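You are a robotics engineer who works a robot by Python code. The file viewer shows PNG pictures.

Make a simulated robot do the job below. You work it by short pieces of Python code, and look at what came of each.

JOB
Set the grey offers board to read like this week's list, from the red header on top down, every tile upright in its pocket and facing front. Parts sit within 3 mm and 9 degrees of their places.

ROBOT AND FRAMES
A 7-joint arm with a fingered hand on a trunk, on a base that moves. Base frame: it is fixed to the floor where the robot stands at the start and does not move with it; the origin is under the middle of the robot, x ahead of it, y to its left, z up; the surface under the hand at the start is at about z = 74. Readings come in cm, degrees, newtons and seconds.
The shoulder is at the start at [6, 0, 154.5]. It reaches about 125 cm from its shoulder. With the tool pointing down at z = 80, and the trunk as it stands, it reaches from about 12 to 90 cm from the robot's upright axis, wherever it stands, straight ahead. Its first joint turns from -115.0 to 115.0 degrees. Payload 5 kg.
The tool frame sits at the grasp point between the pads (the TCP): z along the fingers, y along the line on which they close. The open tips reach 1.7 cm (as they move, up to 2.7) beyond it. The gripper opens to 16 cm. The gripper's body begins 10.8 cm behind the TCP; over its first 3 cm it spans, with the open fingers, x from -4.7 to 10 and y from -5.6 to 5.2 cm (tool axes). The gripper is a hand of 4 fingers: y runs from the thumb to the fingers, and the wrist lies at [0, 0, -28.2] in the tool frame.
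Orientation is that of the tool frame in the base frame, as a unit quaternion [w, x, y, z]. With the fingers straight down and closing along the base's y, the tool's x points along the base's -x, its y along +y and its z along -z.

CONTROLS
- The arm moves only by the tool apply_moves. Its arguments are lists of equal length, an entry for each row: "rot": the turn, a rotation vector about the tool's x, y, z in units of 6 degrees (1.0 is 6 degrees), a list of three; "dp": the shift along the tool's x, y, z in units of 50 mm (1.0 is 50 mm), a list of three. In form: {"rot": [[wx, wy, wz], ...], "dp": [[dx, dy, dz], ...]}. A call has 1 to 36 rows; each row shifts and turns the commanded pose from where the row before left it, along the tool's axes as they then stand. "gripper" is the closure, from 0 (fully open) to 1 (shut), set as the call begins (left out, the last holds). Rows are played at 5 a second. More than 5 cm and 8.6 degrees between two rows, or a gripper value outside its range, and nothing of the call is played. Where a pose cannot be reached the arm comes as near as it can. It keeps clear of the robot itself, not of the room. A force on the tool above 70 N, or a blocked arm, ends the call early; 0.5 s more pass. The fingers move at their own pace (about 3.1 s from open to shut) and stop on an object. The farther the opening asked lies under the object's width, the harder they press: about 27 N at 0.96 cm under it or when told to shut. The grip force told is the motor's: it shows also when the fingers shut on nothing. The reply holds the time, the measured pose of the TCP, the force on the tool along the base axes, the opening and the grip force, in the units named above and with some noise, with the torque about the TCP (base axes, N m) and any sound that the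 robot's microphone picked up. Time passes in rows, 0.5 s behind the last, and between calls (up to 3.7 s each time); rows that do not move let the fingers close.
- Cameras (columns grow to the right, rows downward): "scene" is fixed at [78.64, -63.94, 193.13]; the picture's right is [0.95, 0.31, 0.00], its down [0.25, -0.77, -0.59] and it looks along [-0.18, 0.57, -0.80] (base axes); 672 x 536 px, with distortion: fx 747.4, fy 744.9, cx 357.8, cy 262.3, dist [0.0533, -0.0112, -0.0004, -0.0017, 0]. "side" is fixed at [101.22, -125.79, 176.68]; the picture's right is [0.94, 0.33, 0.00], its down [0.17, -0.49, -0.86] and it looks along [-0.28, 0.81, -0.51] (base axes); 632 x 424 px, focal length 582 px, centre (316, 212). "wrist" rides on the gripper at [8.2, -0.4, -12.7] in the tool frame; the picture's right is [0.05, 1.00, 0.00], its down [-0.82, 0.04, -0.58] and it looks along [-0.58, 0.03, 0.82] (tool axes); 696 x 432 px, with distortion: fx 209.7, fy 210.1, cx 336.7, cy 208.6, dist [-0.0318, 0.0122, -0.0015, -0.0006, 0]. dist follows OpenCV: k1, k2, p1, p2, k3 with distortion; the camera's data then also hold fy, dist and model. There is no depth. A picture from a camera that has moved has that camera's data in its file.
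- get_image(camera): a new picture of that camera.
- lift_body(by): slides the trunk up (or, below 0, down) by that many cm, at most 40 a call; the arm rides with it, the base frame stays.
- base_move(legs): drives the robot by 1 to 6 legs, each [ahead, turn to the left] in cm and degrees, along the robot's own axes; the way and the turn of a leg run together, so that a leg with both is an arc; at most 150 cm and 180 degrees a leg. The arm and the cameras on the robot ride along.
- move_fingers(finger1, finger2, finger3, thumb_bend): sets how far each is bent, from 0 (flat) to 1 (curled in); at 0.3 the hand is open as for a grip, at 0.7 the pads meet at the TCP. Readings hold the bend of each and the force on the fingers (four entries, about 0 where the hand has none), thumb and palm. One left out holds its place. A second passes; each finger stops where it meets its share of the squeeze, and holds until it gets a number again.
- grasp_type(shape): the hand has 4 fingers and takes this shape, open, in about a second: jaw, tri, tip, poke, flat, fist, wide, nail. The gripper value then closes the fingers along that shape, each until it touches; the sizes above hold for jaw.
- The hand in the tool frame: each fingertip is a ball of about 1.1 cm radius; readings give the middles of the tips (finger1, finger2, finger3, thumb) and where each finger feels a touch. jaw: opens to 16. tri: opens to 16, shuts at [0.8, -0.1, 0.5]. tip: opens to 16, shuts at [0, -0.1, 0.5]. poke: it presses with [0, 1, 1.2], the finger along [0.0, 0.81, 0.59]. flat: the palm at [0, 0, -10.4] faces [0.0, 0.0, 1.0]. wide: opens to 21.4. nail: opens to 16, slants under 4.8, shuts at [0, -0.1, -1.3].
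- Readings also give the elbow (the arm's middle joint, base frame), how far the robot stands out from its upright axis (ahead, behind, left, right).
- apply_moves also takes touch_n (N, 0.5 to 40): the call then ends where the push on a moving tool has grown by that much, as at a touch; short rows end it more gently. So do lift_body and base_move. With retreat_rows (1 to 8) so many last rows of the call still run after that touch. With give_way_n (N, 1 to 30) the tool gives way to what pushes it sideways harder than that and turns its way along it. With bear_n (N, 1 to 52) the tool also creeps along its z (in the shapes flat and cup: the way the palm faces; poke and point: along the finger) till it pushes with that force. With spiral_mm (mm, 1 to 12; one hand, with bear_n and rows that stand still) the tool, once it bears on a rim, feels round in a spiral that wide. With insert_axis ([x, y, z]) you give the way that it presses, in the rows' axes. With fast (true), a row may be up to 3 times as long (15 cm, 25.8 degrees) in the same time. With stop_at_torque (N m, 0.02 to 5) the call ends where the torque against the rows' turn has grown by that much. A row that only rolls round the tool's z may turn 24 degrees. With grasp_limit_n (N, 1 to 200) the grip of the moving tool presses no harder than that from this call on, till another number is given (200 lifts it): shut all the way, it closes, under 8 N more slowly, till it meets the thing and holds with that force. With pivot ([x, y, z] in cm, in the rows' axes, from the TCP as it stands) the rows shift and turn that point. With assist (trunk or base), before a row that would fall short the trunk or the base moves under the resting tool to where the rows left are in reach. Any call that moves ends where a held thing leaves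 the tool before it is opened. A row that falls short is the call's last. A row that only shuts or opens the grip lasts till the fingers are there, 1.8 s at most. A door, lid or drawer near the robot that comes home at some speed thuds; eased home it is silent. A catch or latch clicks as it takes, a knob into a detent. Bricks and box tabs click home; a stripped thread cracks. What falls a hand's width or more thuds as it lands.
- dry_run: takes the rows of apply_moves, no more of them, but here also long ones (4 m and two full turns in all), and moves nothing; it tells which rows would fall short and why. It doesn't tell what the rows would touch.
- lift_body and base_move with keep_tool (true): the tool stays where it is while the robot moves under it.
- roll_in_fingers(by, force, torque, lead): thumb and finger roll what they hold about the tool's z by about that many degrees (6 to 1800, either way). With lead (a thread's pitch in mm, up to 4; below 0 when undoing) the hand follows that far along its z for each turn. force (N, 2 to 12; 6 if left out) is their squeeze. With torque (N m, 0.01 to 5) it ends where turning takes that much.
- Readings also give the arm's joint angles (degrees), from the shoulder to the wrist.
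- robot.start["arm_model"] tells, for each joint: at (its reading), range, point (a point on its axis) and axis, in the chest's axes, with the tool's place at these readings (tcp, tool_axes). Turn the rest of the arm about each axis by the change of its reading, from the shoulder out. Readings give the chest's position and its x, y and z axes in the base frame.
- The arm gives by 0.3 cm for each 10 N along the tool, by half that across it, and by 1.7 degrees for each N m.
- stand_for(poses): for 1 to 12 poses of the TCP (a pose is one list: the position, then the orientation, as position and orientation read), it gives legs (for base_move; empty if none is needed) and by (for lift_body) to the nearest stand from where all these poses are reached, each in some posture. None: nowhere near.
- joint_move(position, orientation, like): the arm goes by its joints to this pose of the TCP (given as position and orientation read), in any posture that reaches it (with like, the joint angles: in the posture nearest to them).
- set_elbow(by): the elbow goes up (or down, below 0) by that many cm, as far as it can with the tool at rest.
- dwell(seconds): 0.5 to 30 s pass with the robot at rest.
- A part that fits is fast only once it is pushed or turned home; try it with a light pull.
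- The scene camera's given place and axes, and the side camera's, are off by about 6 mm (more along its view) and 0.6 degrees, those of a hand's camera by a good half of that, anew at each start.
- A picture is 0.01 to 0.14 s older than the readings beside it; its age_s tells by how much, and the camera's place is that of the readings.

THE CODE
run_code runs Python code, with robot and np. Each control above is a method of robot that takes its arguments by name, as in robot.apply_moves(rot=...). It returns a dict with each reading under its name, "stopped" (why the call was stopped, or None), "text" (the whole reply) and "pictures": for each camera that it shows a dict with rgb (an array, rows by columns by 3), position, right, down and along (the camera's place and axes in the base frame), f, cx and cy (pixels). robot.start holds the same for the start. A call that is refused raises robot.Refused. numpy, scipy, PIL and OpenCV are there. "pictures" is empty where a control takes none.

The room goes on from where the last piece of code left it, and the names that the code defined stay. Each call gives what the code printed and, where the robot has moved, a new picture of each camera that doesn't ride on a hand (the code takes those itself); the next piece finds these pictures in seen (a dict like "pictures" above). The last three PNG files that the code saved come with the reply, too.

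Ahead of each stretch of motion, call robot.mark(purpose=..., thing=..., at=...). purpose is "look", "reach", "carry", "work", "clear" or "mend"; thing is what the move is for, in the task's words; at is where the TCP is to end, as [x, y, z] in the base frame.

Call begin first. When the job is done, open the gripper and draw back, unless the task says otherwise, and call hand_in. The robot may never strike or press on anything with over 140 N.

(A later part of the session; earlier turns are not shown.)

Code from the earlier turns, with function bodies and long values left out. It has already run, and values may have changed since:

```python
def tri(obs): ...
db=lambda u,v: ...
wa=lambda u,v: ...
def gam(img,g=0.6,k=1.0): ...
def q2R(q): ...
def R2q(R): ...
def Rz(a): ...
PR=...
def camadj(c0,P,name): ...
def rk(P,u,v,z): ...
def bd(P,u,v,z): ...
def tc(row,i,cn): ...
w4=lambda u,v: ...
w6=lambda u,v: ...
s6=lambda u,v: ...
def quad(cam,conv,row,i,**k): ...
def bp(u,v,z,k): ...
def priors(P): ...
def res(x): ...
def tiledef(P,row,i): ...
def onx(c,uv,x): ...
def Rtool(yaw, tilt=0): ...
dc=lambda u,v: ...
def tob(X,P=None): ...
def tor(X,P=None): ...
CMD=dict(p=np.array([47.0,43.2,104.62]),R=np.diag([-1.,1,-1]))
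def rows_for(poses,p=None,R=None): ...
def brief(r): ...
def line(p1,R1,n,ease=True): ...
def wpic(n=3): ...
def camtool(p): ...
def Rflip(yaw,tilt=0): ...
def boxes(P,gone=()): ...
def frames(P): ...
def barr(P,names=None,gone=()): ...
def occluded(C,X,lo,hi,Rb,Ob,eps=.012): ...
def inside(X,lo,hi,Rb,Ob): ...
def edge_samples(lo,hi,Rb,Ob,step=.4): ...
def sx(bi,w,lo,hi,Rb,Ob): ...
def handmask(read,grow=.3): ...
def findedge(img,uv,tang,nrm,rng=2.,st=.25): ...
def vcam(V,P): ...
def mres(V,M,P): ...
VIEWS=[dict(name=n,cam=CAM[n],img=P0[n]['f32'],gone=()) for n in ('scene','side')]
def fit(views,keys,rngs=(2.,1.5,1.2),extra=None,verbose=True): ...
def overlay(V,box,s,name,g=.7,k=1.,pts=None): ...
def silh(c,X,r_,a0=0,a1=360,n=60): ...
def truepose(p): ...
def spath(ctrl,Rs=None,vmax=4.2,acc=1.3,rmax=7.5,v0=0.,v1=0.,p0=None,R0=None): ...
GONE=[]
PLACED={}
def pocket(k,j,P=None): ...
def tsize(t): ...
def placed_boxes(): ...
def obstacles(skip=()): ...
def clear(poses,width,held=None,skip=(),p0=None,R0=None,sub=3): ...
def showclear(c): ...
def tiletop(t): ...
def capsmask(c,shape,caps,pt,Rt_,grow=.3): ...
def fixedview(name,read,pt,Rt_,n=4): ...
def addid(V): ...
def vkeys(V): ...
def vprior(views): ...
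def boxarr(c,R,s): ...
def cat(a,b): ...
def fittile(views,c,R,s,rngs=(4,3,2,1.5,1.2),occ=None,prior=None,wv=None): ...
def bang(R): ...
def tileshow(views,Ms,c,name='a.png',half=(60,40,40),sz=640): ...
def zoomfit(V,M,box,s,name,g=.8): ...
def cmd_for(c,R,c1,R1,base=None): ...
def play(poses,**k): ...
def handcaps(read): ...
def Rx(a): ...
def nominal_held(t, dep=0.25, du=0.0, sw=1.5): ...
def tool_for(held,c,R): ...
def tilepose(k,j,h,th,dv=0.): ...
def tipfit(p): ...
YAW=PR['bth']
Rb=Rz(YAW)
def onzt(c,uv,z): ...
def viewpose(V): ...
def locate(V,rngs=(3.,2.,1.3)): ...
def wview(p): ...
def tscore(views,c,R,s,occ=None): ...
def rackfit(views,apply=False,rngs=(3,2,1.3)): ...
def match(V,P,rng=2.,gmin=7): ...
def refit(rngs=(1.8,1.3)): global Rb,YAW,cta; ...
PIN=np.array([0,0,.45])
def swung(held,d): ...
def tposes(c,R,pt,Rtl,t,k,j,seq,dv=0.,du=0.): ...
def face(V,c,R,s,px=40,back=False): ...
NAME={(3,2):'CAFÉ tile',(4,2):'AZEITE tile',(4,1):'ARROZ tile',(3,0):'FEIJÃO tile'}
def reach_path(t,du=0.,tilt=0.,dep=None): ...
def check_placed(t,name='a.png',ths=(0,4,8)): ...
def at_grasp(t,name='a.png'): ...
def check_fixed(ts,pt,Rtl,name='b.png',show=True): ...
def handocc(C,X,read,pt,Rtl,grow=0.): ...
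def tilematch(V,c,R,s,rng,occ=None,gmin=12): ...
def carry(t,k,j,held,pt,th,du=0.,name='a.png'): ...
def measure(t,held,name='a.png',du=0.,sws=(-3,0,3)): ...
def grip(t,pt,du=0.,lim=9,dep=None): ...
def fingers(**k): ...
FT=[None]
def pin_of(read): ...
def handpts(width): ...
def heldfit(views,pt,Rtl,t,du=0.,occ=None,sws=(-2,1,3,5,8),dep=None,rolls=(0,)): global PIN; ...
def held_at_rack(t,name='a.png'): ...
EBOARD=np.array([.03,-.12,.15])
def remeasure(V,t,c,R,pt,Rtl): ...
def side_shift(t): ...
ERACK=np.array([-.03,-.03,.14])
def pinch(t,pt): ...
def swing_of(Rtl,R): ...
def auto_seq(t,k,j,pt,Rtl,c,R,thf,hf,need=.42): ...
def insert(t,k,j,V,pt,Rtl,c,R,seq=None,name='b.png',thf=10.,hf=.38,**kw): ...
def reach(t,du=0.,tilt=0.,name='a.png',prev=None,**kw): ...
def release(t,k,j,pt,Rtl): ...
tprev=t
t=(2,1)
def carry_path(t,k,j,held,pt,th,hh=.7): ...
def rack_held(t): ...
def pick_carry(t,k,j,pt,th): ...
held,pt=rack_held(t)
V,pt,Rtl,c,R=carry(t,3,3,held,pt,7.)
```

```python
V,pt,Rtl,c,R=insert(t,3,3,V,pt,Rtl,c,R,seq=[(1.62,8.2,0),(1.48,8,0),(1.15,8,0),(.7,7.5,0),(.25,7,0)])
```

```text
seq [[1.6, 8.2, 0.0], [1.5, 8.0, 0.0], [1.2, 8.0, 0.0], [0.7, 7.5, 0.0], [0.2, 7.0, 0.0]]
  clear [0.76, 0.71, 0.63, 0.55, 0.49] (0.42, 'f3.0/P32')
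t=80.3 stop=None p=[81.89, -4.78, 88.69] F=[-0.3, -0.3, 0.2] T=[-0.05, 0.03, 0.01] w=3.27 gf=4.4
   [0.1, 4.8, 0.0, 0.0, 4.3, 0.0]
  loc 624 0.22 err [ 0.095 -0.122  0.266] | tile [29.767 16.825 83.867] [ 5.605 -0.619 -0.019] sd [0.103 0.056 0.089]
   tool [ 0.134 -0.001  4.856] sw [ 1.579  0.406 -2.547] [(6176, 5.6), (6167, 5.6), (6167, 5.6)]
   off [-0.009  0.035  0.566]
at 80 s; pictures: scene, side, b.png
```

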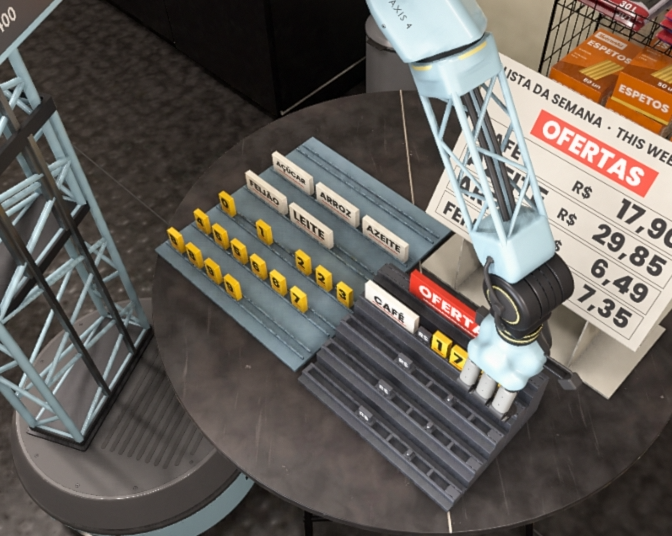

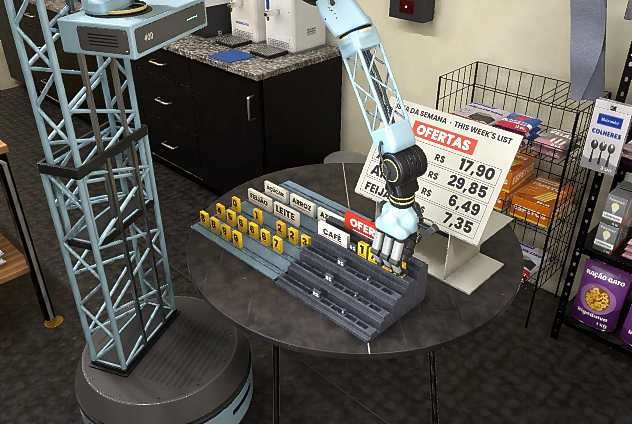

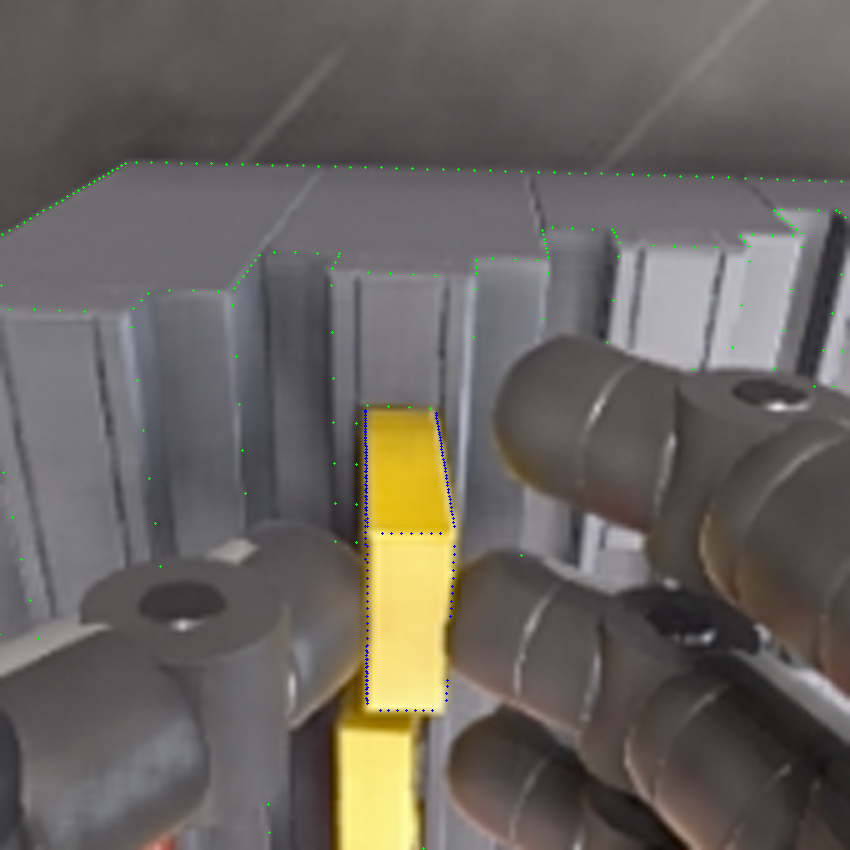

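```python
Vc=VIEWS[8]; print([i for i,v_ in enumerate(VIEWS) if v_.get('only')])
obs=[(vcam(VIEWS[0],PR),np.array([427.,210])),(vcam(VIEWS[1],PR),dc(73,508)),(vcam(Vc,PR),wa(311,488))]
X,e=tri(obs); print(tob(X),tor(X),e)
X2,e=tri([(vcam(VIEWS[0],PR),np.array([498.,53])),(vcam(VIEWS[1],PR),dc(254,30))]); print(tob(X2),e)
FT[0]=None
for du_,tl in ((0,0),(-1.5,0),(-2,0),(-1.5,4),(0,4)):
    g=tiletop((4,2))+Rb@np.array([du_,0,-.4]); print(du_,tl,[clear([(g+[0,0,z],Rflip(YAW,tl))],2.5,skip=[(4,2)],p0=g+[0,0,z],R0=Rflip(YAW,tl),sub=1)[0][0] for z in (0,2,5)])
```

```text
[7, 8, 9]
[-1.167 34.582 90.195] [40.76  33.581 90.195] [array([-1.5,  0.2]), array([ 0.3, -0.6]), array([-0.5, -2.3])]
[ -0.28   48.421 116.915] [array([-0.5,  0.1]), array([ 0.3, -0.1])]
0 0 [(0.78, 'cam/sign'), (1.67, 'cam/sign'), (3.0, 'cam/sign')]
-1.5 0 [(0.81, 'cam/sign'), (1.69, 'cam/sign'), (3.02, 'cam/sign')]
-2 0 [(0.93, 'cam/sign'), (1.78, 'cam/sign'), (3.09, 'cam/sign')]
-1.5 4 [(1.61, 'cam/sign'), (2.37, 'f3.0/T41'), (3.83, 'cam/sign')]
0 4 [(1.59, 'cam/sign'), (2.48, 'cam/sign'), (3.67, 'palm/sign')]
at 80 s; pictures: none, as the robot has not moved
```

```python
_obs=obstacles
def obstacles(skip=()):
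    n,lo,hi,R_,O=_obs(skip); O=O.copy(); O[-1]=bd(PR,-1.5,34.15,89.5); return n,lo,hi,R_,O
DEP=.4
release(t,3,3,pt,Rtl); tprev=t; t=(4,2)
def reach_path(t,du=0.,tilt=0.,dep=None):
    g=tiletop(t)-[0,0,DEP if dep is None else dep]+Rb@np.array([du,0,0]); gc=g-Rb@ERACK; p0=CMD['p']; b0=tob(p0); b1=tob(gc); cand=[]
    for up0 in (4,6,8):
        for vm in (0,-3,-6):
            for zm in (3,5,7,10,13):
                for up1 in (5,7,10):
                    s=b0+[0,-.4,up0]; e=b1+[0,-np.tan(np.radians(tilt))*up1*.5,up1]; dd=e-s; L=np.linalg.norm(dd[:2]); f=min(9/L,.33)
                    m1=s+dd*f; m2=e-dd*f; zz=b0[2]+zm
                    m1[2]=zz; m1[1]=min(m1[1],s[1])+vm; m2[2]=max(e[2]+1,(zz+e[2])/2 if b1[0]<-15 else zz-1); m2[1]=min(m2[1],(m1[1]+e[1])/2) if b1[1]>m1[1] else m2[1]
                    ctrl=[bd(PR,*a) for a in (s,m1,m2,e)]+[gc]
                    cand.append((np.linalg.norm(np.diff(np.vstack([p0]+ctrl),axis=0),axis=1).sum(),ctrl))
    for L,ctrl in sorted(cand,key=lambda a:a[0]):
        path=spath(ctrl,[(.1,CMD['R']),(.75,Rflip(YAW,tilt))],vmax=4.6)
        X=np.array([a for a,b in path]); d0=np.linalg.norm(X-p0,axis=1); d0=np.r_[0,d0[:-1]]; d1=np.linalg.norm(X-gc,axis=1)
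        cl=np.array([a[0][0] for a in clear(path,2.4,sub=2,skip=[t])])
        need=np.minimum(np.minimum(d0*.3-.45,.3+d1*.2),1.6)
        low=X[:,2]<gc[2]+2.2; low[:len(low)//2]=False
        if (cl>need).all() and abs(((X-gc)@Rb)[low,1]).max()<.2 and np.linalg.norm((X-gc)[low,:2],axis=1).max()<.45: return path,g,cl
    raise RuntimeError('no path')
du,pt,Rtl=reach(t,-.8,5.,prev=[tprev],gripper=1-2.6/16)
```

```text
open clearance (0.35, 'f3.0/P32')
t=81.3 stop=None p=[81.88, -4.75, 88.69] F=[-0.4, 0.0, -0.1] T=[-0.01, -0.01, -0.04] w=4.2 gf=0.0 
   [0.63, 0.64, 0.63, 0.64] [0.1, 0.0, 0.0, 0.0, 0.0, 0.0] [[3.0, 2.37, 0.64], [0.03, 2.18, 0.62], [-3.01, 2.31, 0.6], [0.06, -2.36, 0.39]]
  reach 18 [0.45 0.78 1.43 2.01 3.39 4.2  4.56 4.65 3.87 3.18 3.66 4.15 3.67 4.07 3.53 2.23 1.55 1.34]
t=85.3 stop=None p=[53.39, 26.2, 79.33] F=[0.6, 0.2, -0.1] T=[0.03, -0.01, 0.02] w=2.59 gf=0.1
  joints [-12.0, 88.3, 15.9, 96.9, 56.0, -14.6, 71.5] [[2.92, 2.32, 0.68], [0.02, 2.28, 0.61], [-3.0, 2.35, 0.59], [-0.03, -2.46, 0.36]]
grasp off [-0.698 -0.137 -0.57 ] err [ 0.072 -0.167 -0.03 ] rot [-0.161 -0.231  0.153] 534 0.16
  placed digit tile 0 off [-0.   0.   0.1] ang [-1.2  0.   0.2]
at 85 s; pictures: scene, side, a.png, b.png
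```

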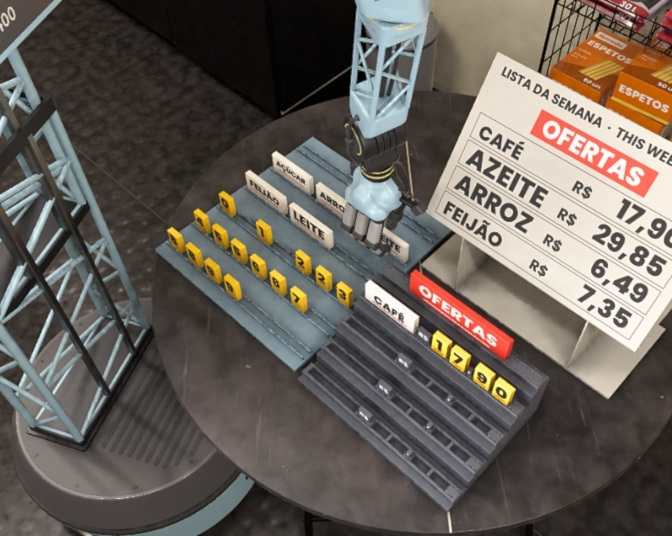

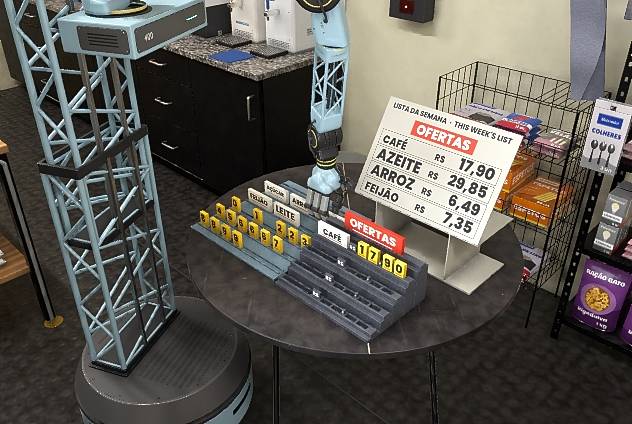

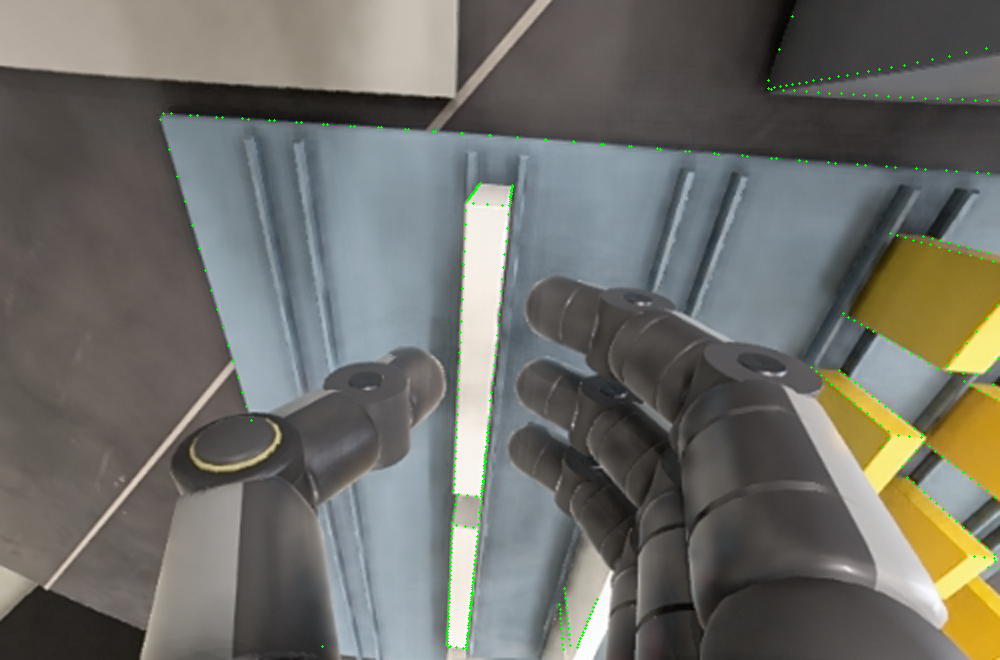

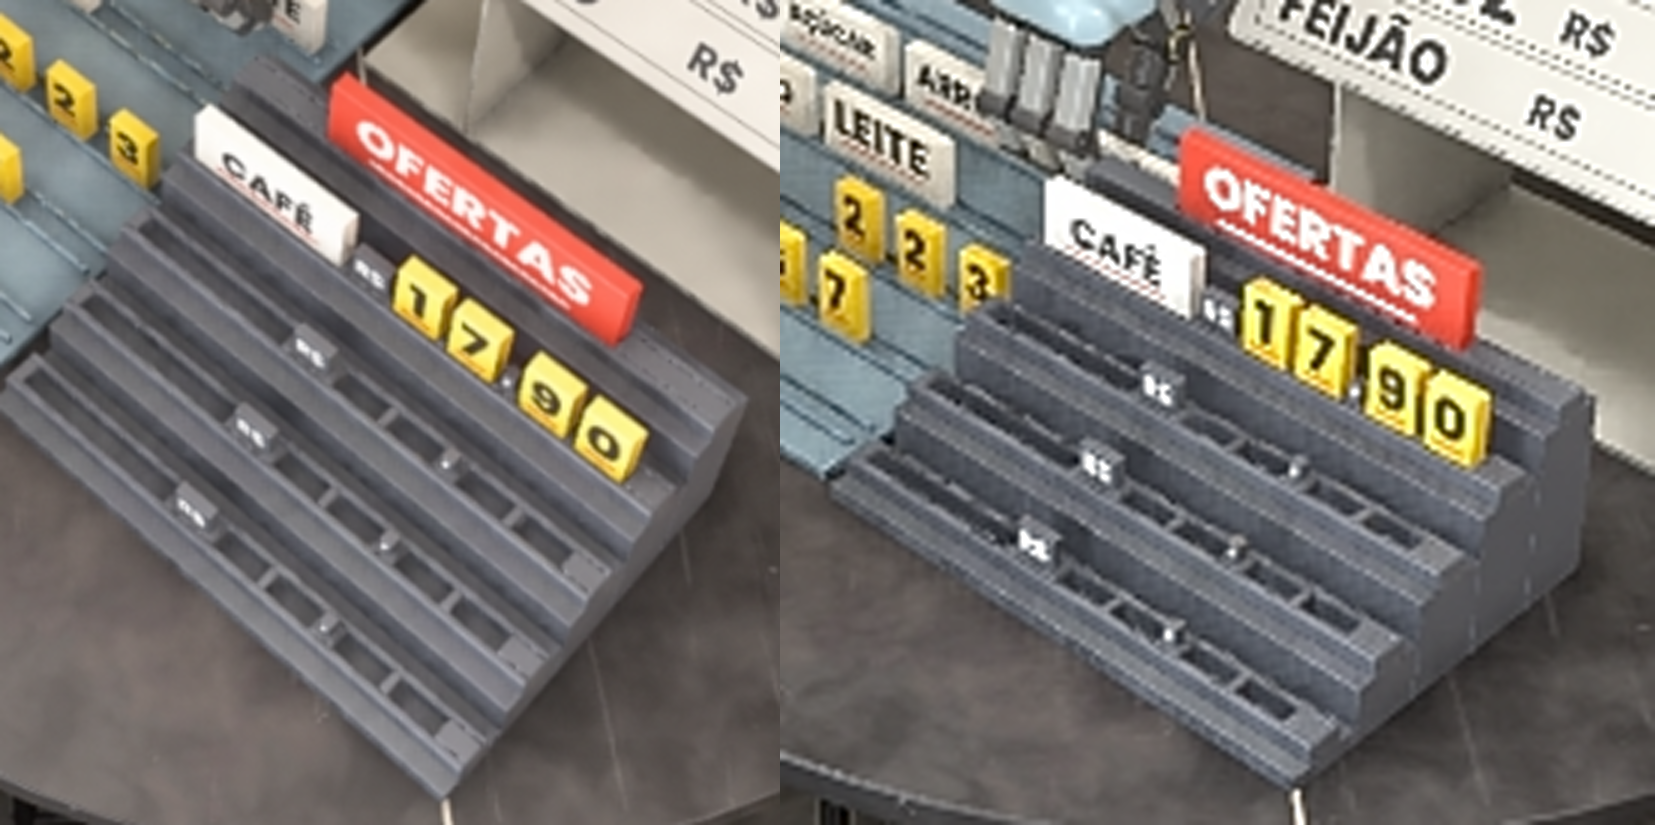

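```python
def grip_name(t):
    r=play([(CMD['p'],CMD['R'])],gripper=1-.55/16,grasp_limit_n=8); GONE.append(t); print('  ',r['finger forces'],r['fingertips']); return r
r=grip_name(t); assert r['finger forces'][4]>2.5
held,pt,Rtl=held_at_rack(t,'b.png')
assert abs(held[0][2]-4.5)<.35
held=swung(held,1.5)
V,pt,Rtl,c,R=carry(t,2,'n',held,pt,9.)
```

```text
t=86.6 stop=None p=[53.4, 26.19, 79.33] F=[-0.4, -0.5, 0.4] T=[0.02, -0.01, 0.0] w=1.14 gf=8.2
   [2.2, 1.5, 2.0, 0.1, 5.4, 0.0] [[2.96, 1.48, 0.62], [-0.04, 1.52, 0.6], [-2.98, 1.47, 0.61], [0.0, -1.73, 0.3]]
  held [0.637 0.104 4.411] sw [-0.887 -0.467  0.177] [0.02  0.026 0.03 ] [(13249, 4.0), (13246, 4.0), (13243, 4.0), (13127, 4.1), (13032, 4.1)]
  carry 16 rows [1.61, 2.15, 3.34, 4.7, 5.01, 4.59, 3.89, 4.44, 4.68, 5.38, 5.3, 3.99, 2.73, 1.97, 1.33, 1.06] [0.28, 1.44, 2.1, 2.98, 3.3, 3.62, 2.19, 1.84, 2.28, 2.76, 2.72, 2.71, 2.5, 0.89, 0.73, 0.62]
t=90.4 stop=None p=[58.32, 0.44, 86.87] F=[-0.8, -0.1, -0.9] T=[0.01, 0.0, -0.03] w=1.11 gf=8.3
  joints [17.2, 79.4, 13.8, 106.6, 36.3, -9.4, 64.2] [2.1, 1.4, 2.1, 0.1, 5.5, 0.1]
  loc 390 0.22 err [ 0.157 -0.189  0.048] | tile [ 6.578 11.865 82.521] [8.222 0.122 0.198] sd [0.016 0.019 0.029]
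   tool [0.656 0.032 4.405] sw [ 0.074 -0.383 -0.124] [(14423, 8.2), (13765, 8.2), (13679, 8.1)]
   pocket [ 6.449 11.985 80.698]
at 90 s; pictures: scene, side, b.png, a.png
```

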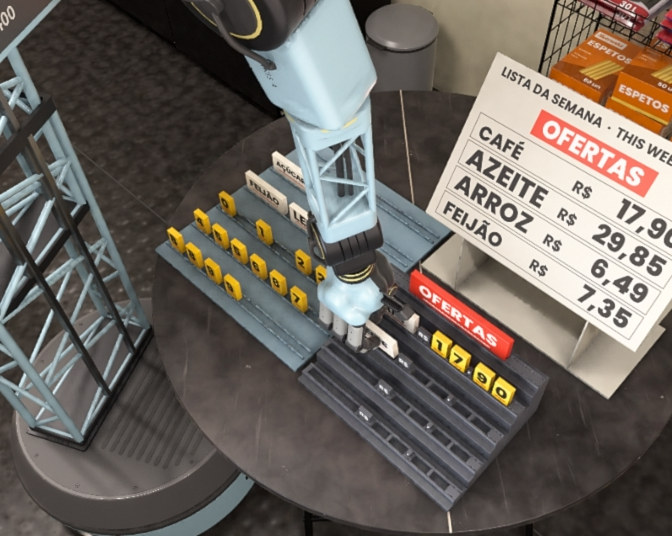

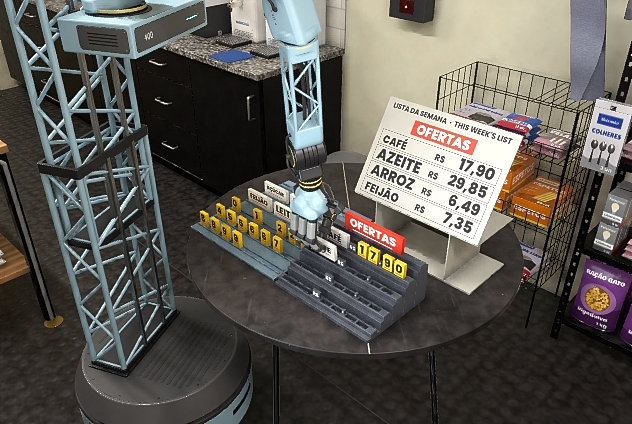

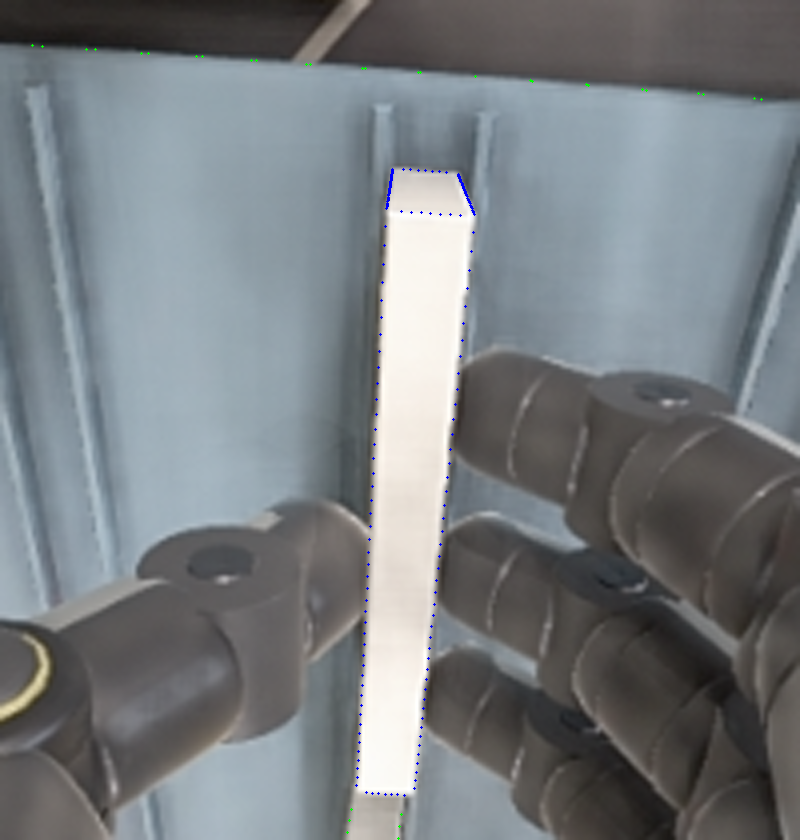

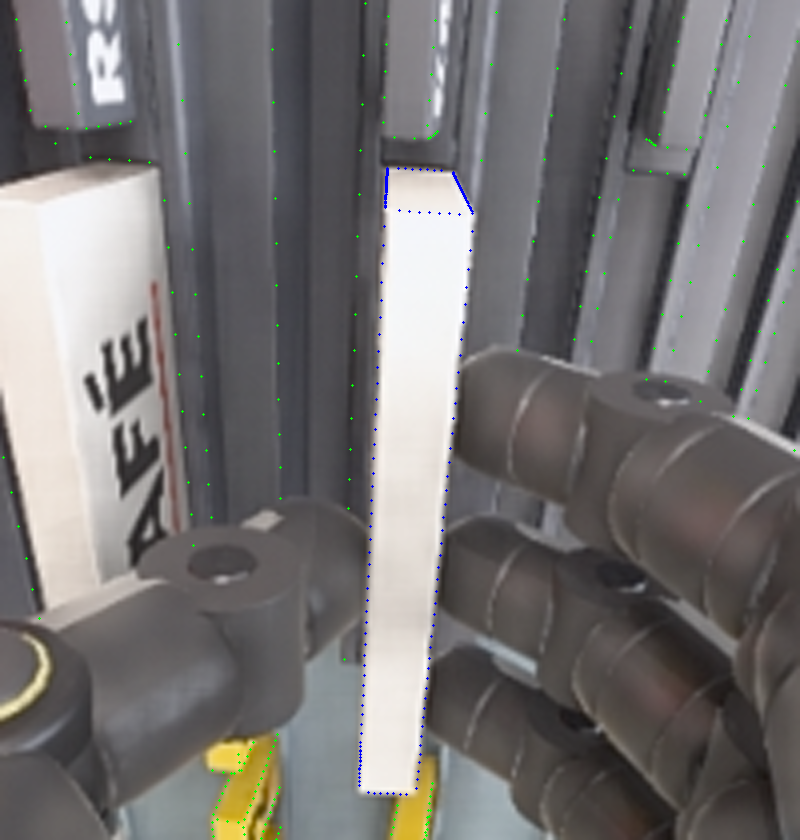

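```python
V,pt,Rtl,c,R=insert(t,2,'n',V,pt,Rtl,c,R,thf=9.,hf=.3)
```

```text
seq [[1.6, 8.6, 0.0], [1.5, 9.0, 0.0], [1.2, 9.0, 0.0], [0.8, 9.0, 0.0], [0.3, 9.0, -1.5]]
  clear [0.92, 0.9, 0.74, 0.55, 0.42] (0.09, 'th.1/P3n')
t=91.9 stop=None p=[58.11, 0.7, 85.45] F=[0.0, -0.7, -0.6] T=[-0.02, -0.02, -0.03] w=1.1 gf=8.4
   [2.5, 1.7, 2.3, 0.0, 5.3, 0.0]
  loc 344 0.23 err [ 0.118 -0.126  0.165] | tile [ 6.401 12.114 81.108] [ 8.871 -0.166 -0.032] sd [0.019 0.027 0.03 ]
   tool [0.663 0.138 4.411] sw [-1.459 -0.4    0.069] [(13933, 8.9), (13933, 8.9), (13931, 8.9)]
   off [-0.048  0.129  0.41 ]
at 92 s; pictures: scene, side, b.png
```

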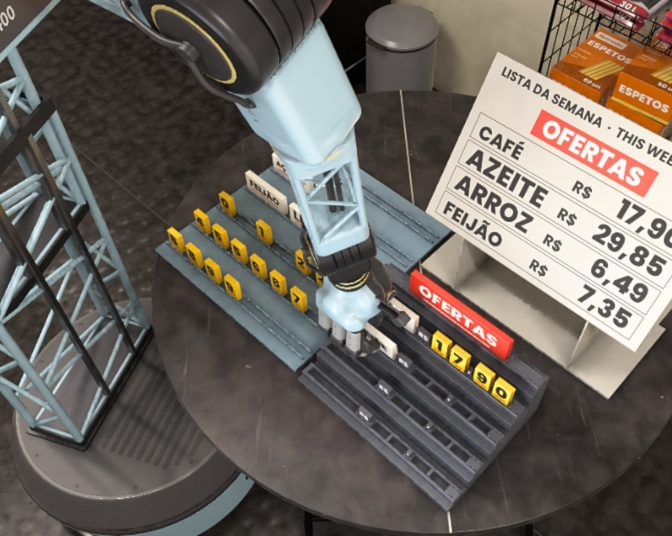

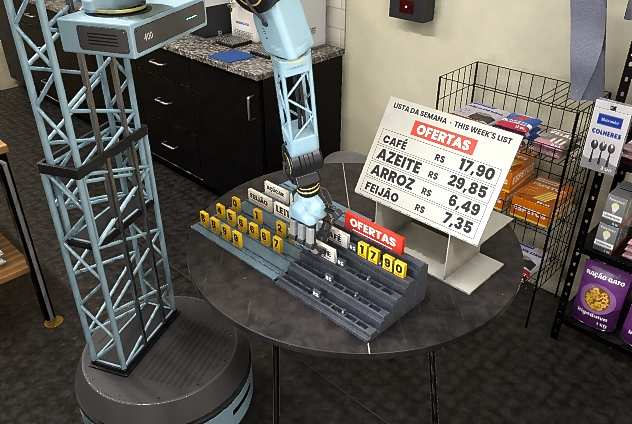

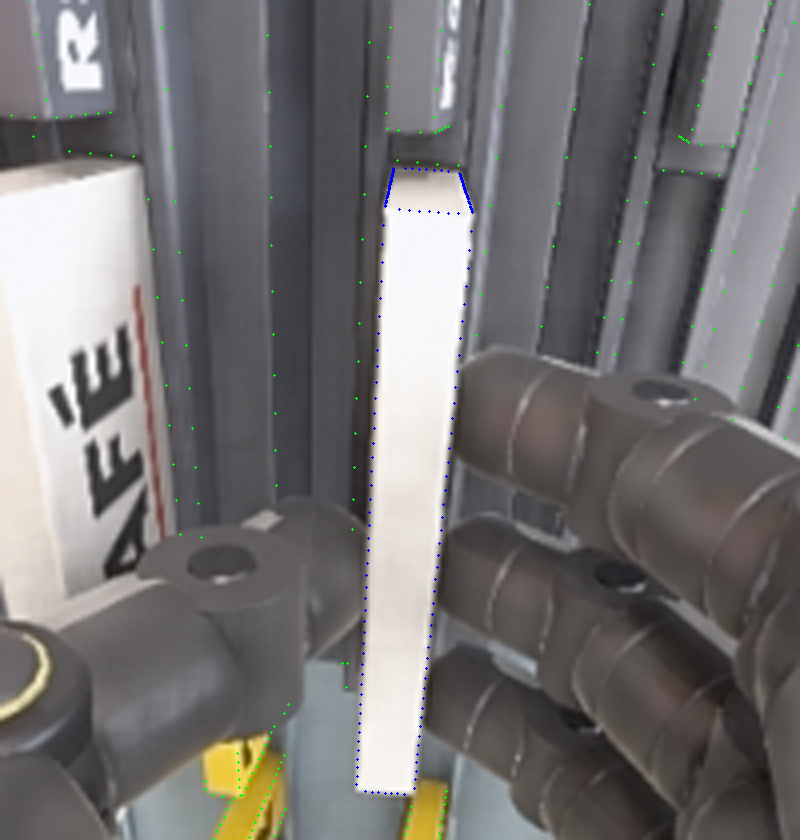

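```python
EBOARD=np.array([.1,-.18,.08]); ERACK=np.array([-.03,-.08,.12])
release(t,2,'n',pt,Rtl); tprev=t; t=(2,5)
du,pt,Rtl=reach(t,prev=[(3,2),tprev])
```

```text
open clearance (0.07, 'th.1/P3n')
t=93.2 stop=None p=[58.08, 0.71, 85.44] F=[-0.6, -0.2, 0.5] T=[0.02, 0.0, -0.03] w=4.08 gf=0.1 
   [0.64, 0.63, 0.64, 0.65] [0.0, 0.1, 0.0, 0.1, 0.1, 0.0] [[2.99, 2.29, 0.61], [0.04, 2.37, 0.61], [-2.98, 2.31, 0.62], [-0.04, -2.47, 0.45]]
  reach 12 [-0.07  0.52  1.15  1.57  1.43  2.22  3.01  4.46  2.19  0.75  0.64  0.64]
t=96.0 stop=None p=[45.96, 13.19, 79.45] F=[0.7, -1.3, 1.1] T=[0.01, 0.01, -0.01] w=4.3 gf=0.0
  joints [2.6, 89.5, 17.5, 109.0, 45.0, -25.0, 70.5] [[3.0, 2.42, 0.64], [0.04, 2.37, 0.61], [-2.98, 2.4, 0.54], [0.01, -2.42, 0.37]]
grasp off [ 0.103  0.006 -0.342] err [ 0.073 -0.074  0.178] rot [-0.04   0.341  0.012] 524 0.21
  placed CAFÉ tile off [-0.02  0.05  0.1 ] ang [-0.5  0.8  0.2]
  placed AZEITE tile off [-0.03  0.01  0.15] ang [-0.5  0.9  0.4]
at 96 s; pictures: scene, side, a.png, b.png
```

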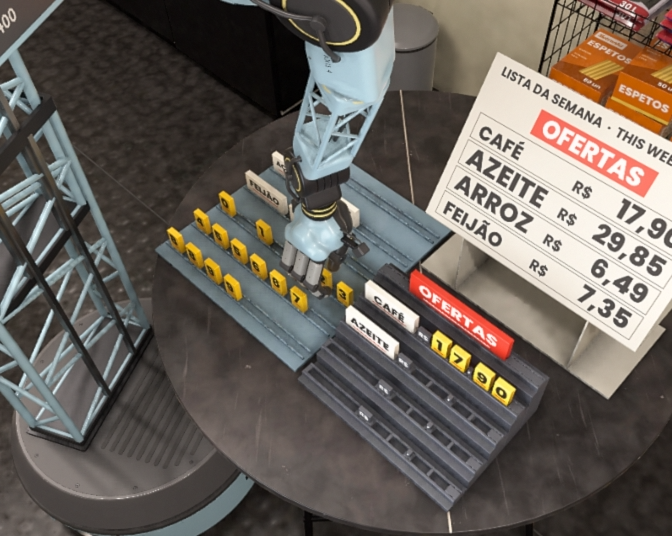

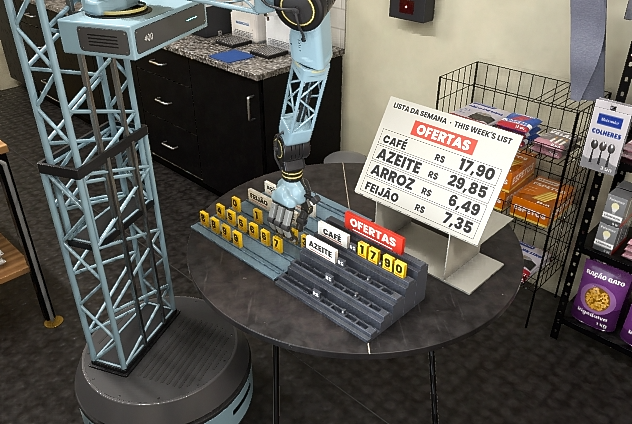

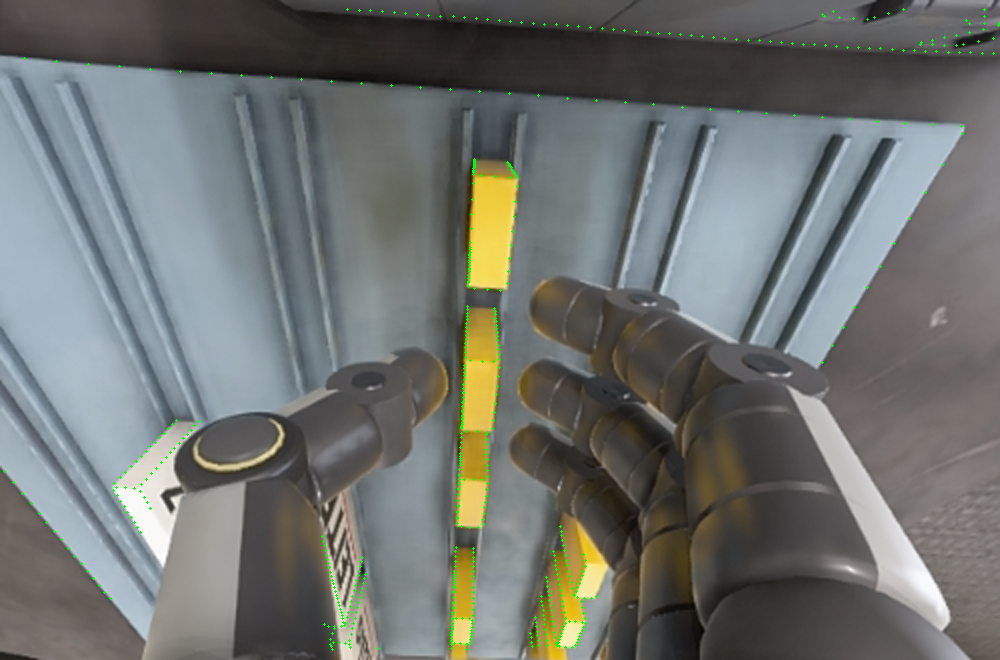

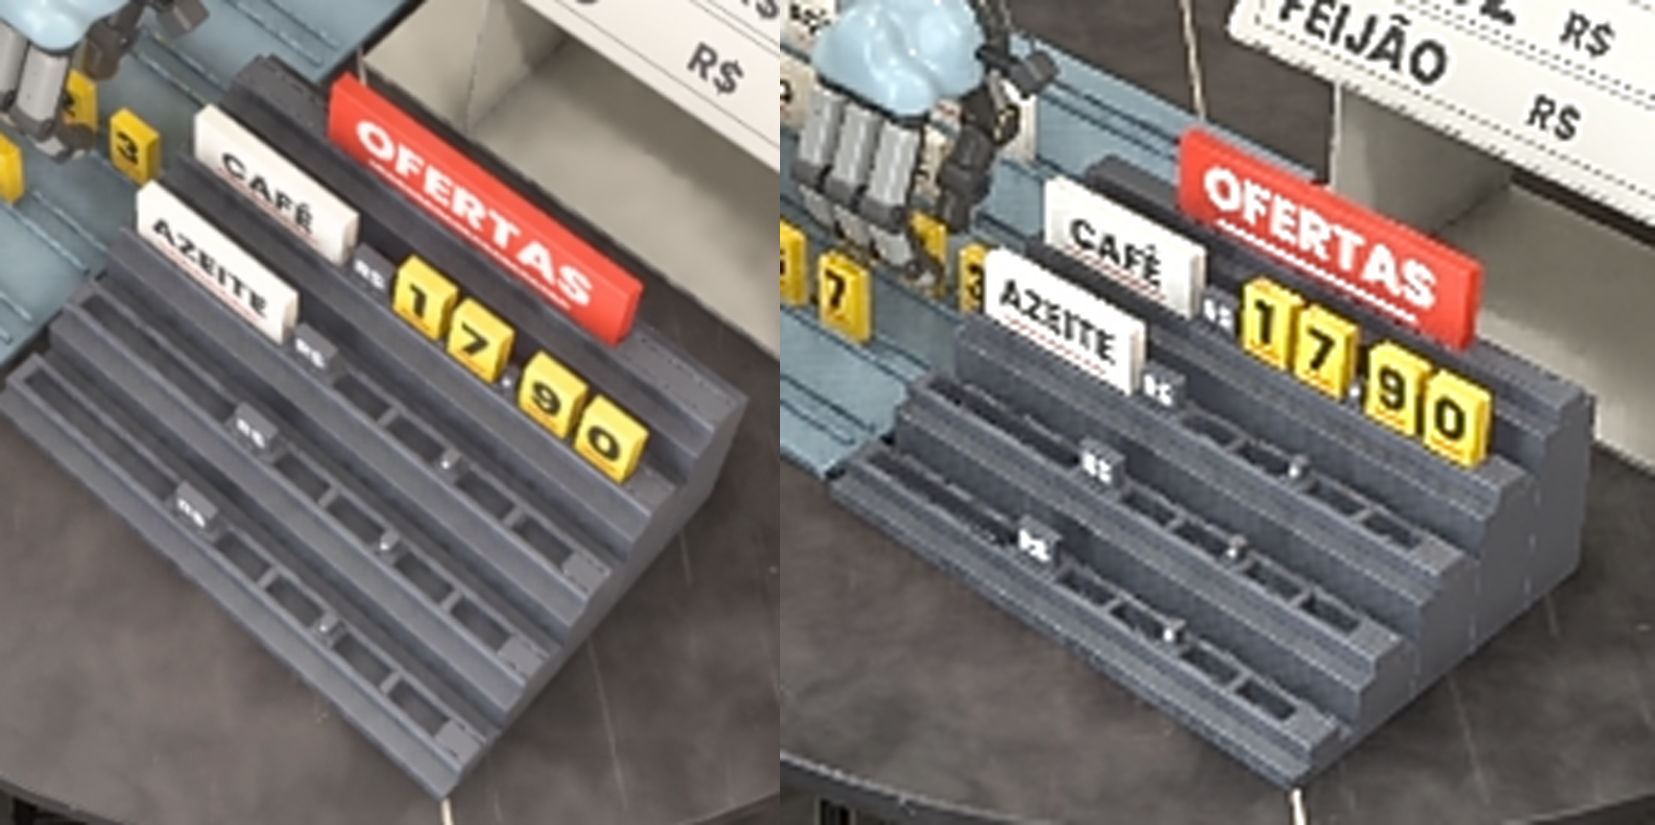

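```python
def hover_ok(t,k,j,c,R):
    o=tob(c)-pocket(k,j); a=bang(R)
    assert abs(o[0])<.4 and abs(o[1])<.6 and 1.45<o[2]<2.4 and abs(a[1])<3.5 and abs(a[2])<4.5 and 4<a[0]<17,(o,a)
def do_digit(t,k,j,pt):
    V,pt,Rtl,c,R=pick_carry(t,k,j,pt,9.5); hover_ok(t,k,j,c,R)
    return insert(t,k,j,V,pt,Rtl,c,R,thf=9.,hf=.3)
V,pt,Rtl,c,R=do_digit(t,2,0,pt)
```

```text
t=97.3 stop=None p=[45.97, 13.18, 79.5] F=[0.2, 0.6, 0.2] T=[-0.04, 0.02, 0.01] w=3.66 gf=2.2 
   [0.63, 0.69, 0.63, 0.69] [0.0, 2.2, 0.0, 0.1, 2.3, 0.1] [[3.0, 2.42, 0.64], [0.05, 1.52, 0.32], [-2.98, 2.4, 0.54], [-0.1, -1.67, 0.54]]
  held [-0.104  0.075  4.758] sw [-0.501  0.43   0.447] [0.108 0.052 0.086] [(5171, -0.5), (5146, -0.5), (5105, -0.6), (5104, -0.6), (5021, -0.6)]
  carry 16 rows [0.89, 0.97, 2.42, 5.08, 4.5, 3.18, 2.41, 2.42, 4.39, 5.98, 6.24, 5.69, 4.13, 2.64, 1.69, 1.34] [0.37, 1.56, 1.93, 2.19, 4.05, 3.59, 1.48, 1.62, 2.66, 3.47, 3.51, 3.06, 2.19, 0.62, 0.62, 0.61]
t=101.0 stop=None p=[68.81, -4.43, 87.37] F=[0.5, 0.6, -1.5] T=[0.03, 0.0, 0.0] w=3.59 gf=3.1
  joints [8.7, 78.7, 1.5, 91.9, 43.2, 9.5, 63.9] [0.0, 3.0, 0.1, 0.0, 3.0, 0.0]
  loc 541 0.28 err [ 0.117 -0.103  0.191] | tile [17.365 11.909 82.683] [8.63  0.516 0.801] sd [0.028 0.026 0.064]
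   tool [-0.16   0.085  4.737] sw [ 0.422 -0.6   -0.609] [(6983, 8.6), (6980, 8.6), (6977, 8.6)]
   pocket [17.381 11.985 80.698]
  seq [[1.8, 8.8, 0.0], [1.5, 9.0, 0.0], [1.2, 9.0, 0.0], [0.8, 9.0, 0.0], [0.3, 9.0, 0.0]]
  clear [1.24, 1.12, 0.95, 0.76, 0.49] (0.06, 'th.1/P30')
t=102.3 stop=None p=[68.9, -4.37, 85.68] F=[0.5, 1.4, 1.3] T=[-0.01, 0.0, 0.02] w=3.6 gf=3.1
   [0.0, 3.0, 0.1, 0.1, 3.6, 0.1]
  loc 520 0.3 err [ 0.194 -0.113  0.189] | tile [17.35  12.069 81.047] [9.486 0.863 1.202] sd [0.102 0.058 0.085]
   tool [-0.228  0.054  4.689] sw [ 0.968 -1.422 -1.954] [(6353, 9.5), (6349, 9.5), (6345, 9.5)]
   off [-0.032  0.084  0.349]
at 102 s; pictures: scene, side, a.png, b.png
```

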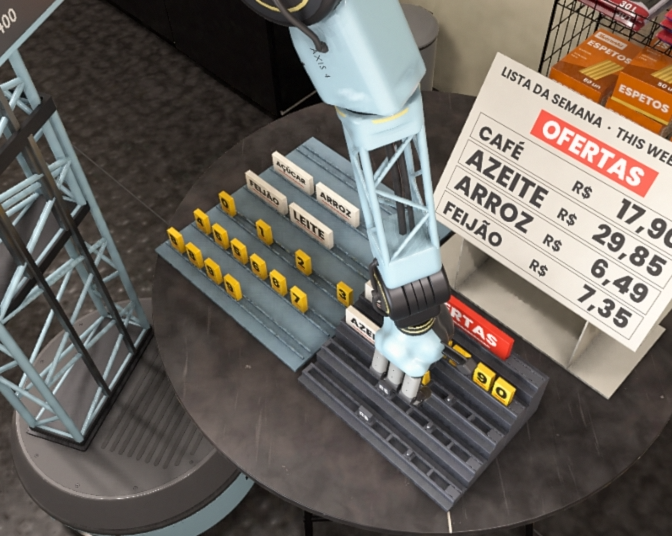

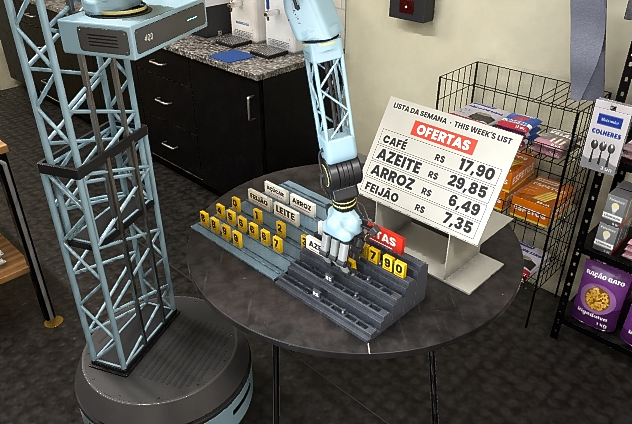

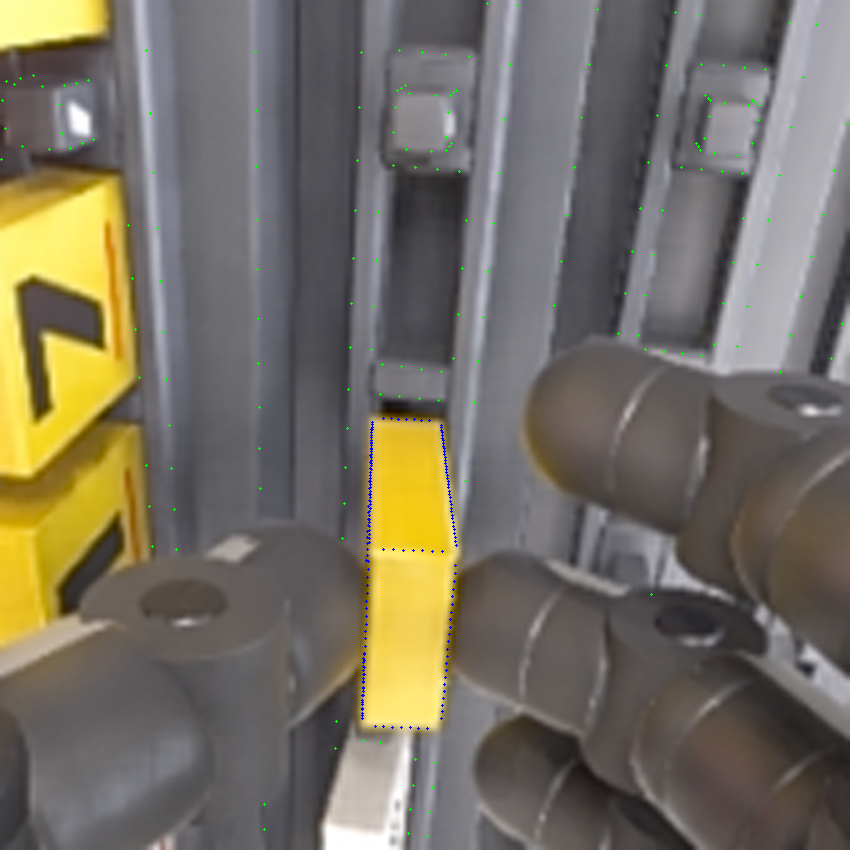

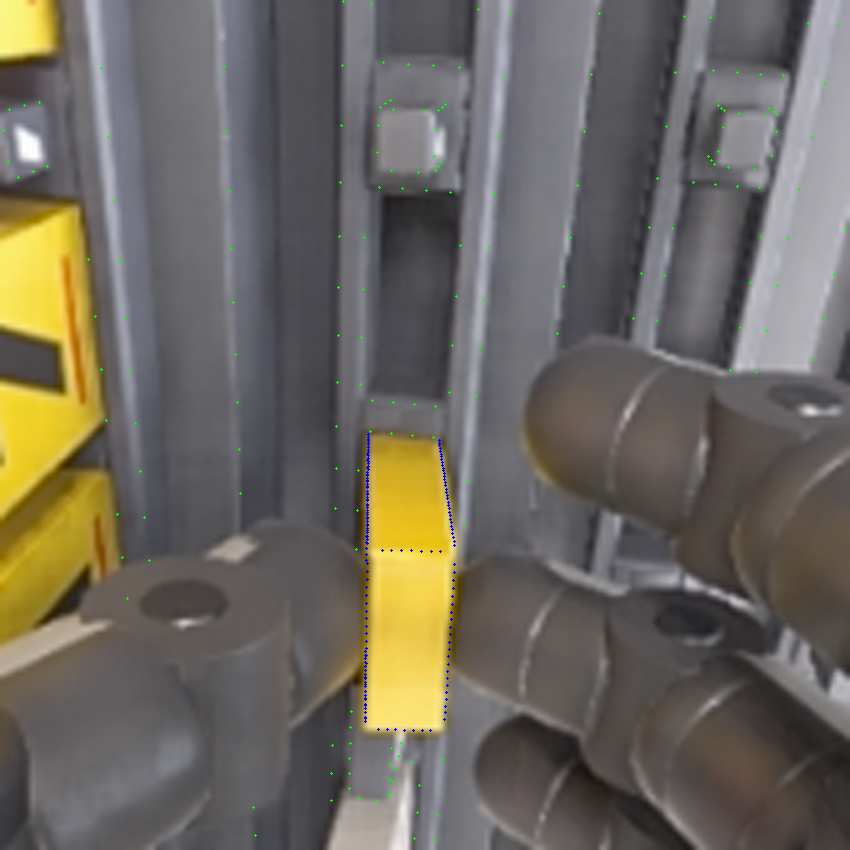

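```python
def in_ok(t,k,j,c,R):
    o=tob(c)-pocket(k,j); a=bang(R)
    assert abs(o[0])<.25 and abs(o[1])<.27 and o[2]<.7 and abs(a[1])<4 and a[0]<12.3,(o,a)
def insert(t,k,j,V,pt,Rtl,c,R,seq=None,name='b.png',thf=9.,hf=.3,**kw):
    seq=seq or auto_seq(t,k,j,pt,Rtl,c,R,thf,hf,need=.48); print('  seq',np.round(seq,1).tolist())
    ps,tr=tposes(c,R,pt,Rtl,t,k,j,seq,dv=0.02,du=-.03)
    print('  clear',[a[0][0] for a in clear(tr,.9,p0=pt,R0=Rtl,sub=1)],clear(tr[-1:],2.,p0=tr[-1][0],R0=tr[-1][1])[0][0])
    r=play(ps,touch_n=4.5,**kw); print('  ',r['finger forces'])
    held=swung(((c-pt)@Rtl,Rtl.T@R,tsize(t)),seq[-1][2]*.7)
    out=measure(t,held,name); print('   off',tob(out[3])-pocket(k,j)); return out
in_ok(t,2,0,c,R); release(t,2,0,pt,Rtl); tprev=t; t=(0,3)
du,pt,Rtl=reach(t,prev=[(2,3),tprev],grasp_limit_n=9)
```

```text
open clearance (0.07, 'th.1/P30')
t=103.6 stop=None p=[68.87, -4.39, 85.66] F=[-0.5, -1.0, 1.2] T=[-0.03, -0.02, -0.05] w=4.28 gf=0.0 
   [0.63, 0.65, 0.63, 0.64] [0.0, 0.1, 0.0, 0.0, 0.1, 0.1] [[3.0, 2.42, 0.64], [-0.06, 2.23, 0.38], [-2.98, 2.4, 0.54], [0.06, -2.4, 0.38]]
  reach 16 [-0.08  0.54  1.34  2.54  2.79  2.74  2.33  3.12  6.55  5.91  5.17  4.37  2.29  0.84  0.7   0.69]
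t=107.3 stop=None p=[30.26, 5.8, 79.47] F=[-0.3, -0.7, 0.0] T=[0.0, 0.03, -0.02] w=4.28 gf=0.0
  joints [20.6, 98.9, 18.3, 124.0, 25.8, -46.2, 73.2] [[3.0, 2.42, 0.64], [0.04, 2.43, 0.67], [-2.98, 2.4, 0.54], [0.06, -2.4, 0.38]]
grasp off [ 0.071 -0.17  -0.317] err [ 0.041 -0.25   0.203] rot [-0.276  0.063 -0.093] 808 0.18
  placed digit tile 1 off [0.01 0.03 0.08] ang [-0.7  0.2  0.3]
  placed digit tile 2 off [0.01 0.02 0.05] ang [-1.4  0.2  0.2]
at 107 s; pictures: scene, side, a.png, b.png
```

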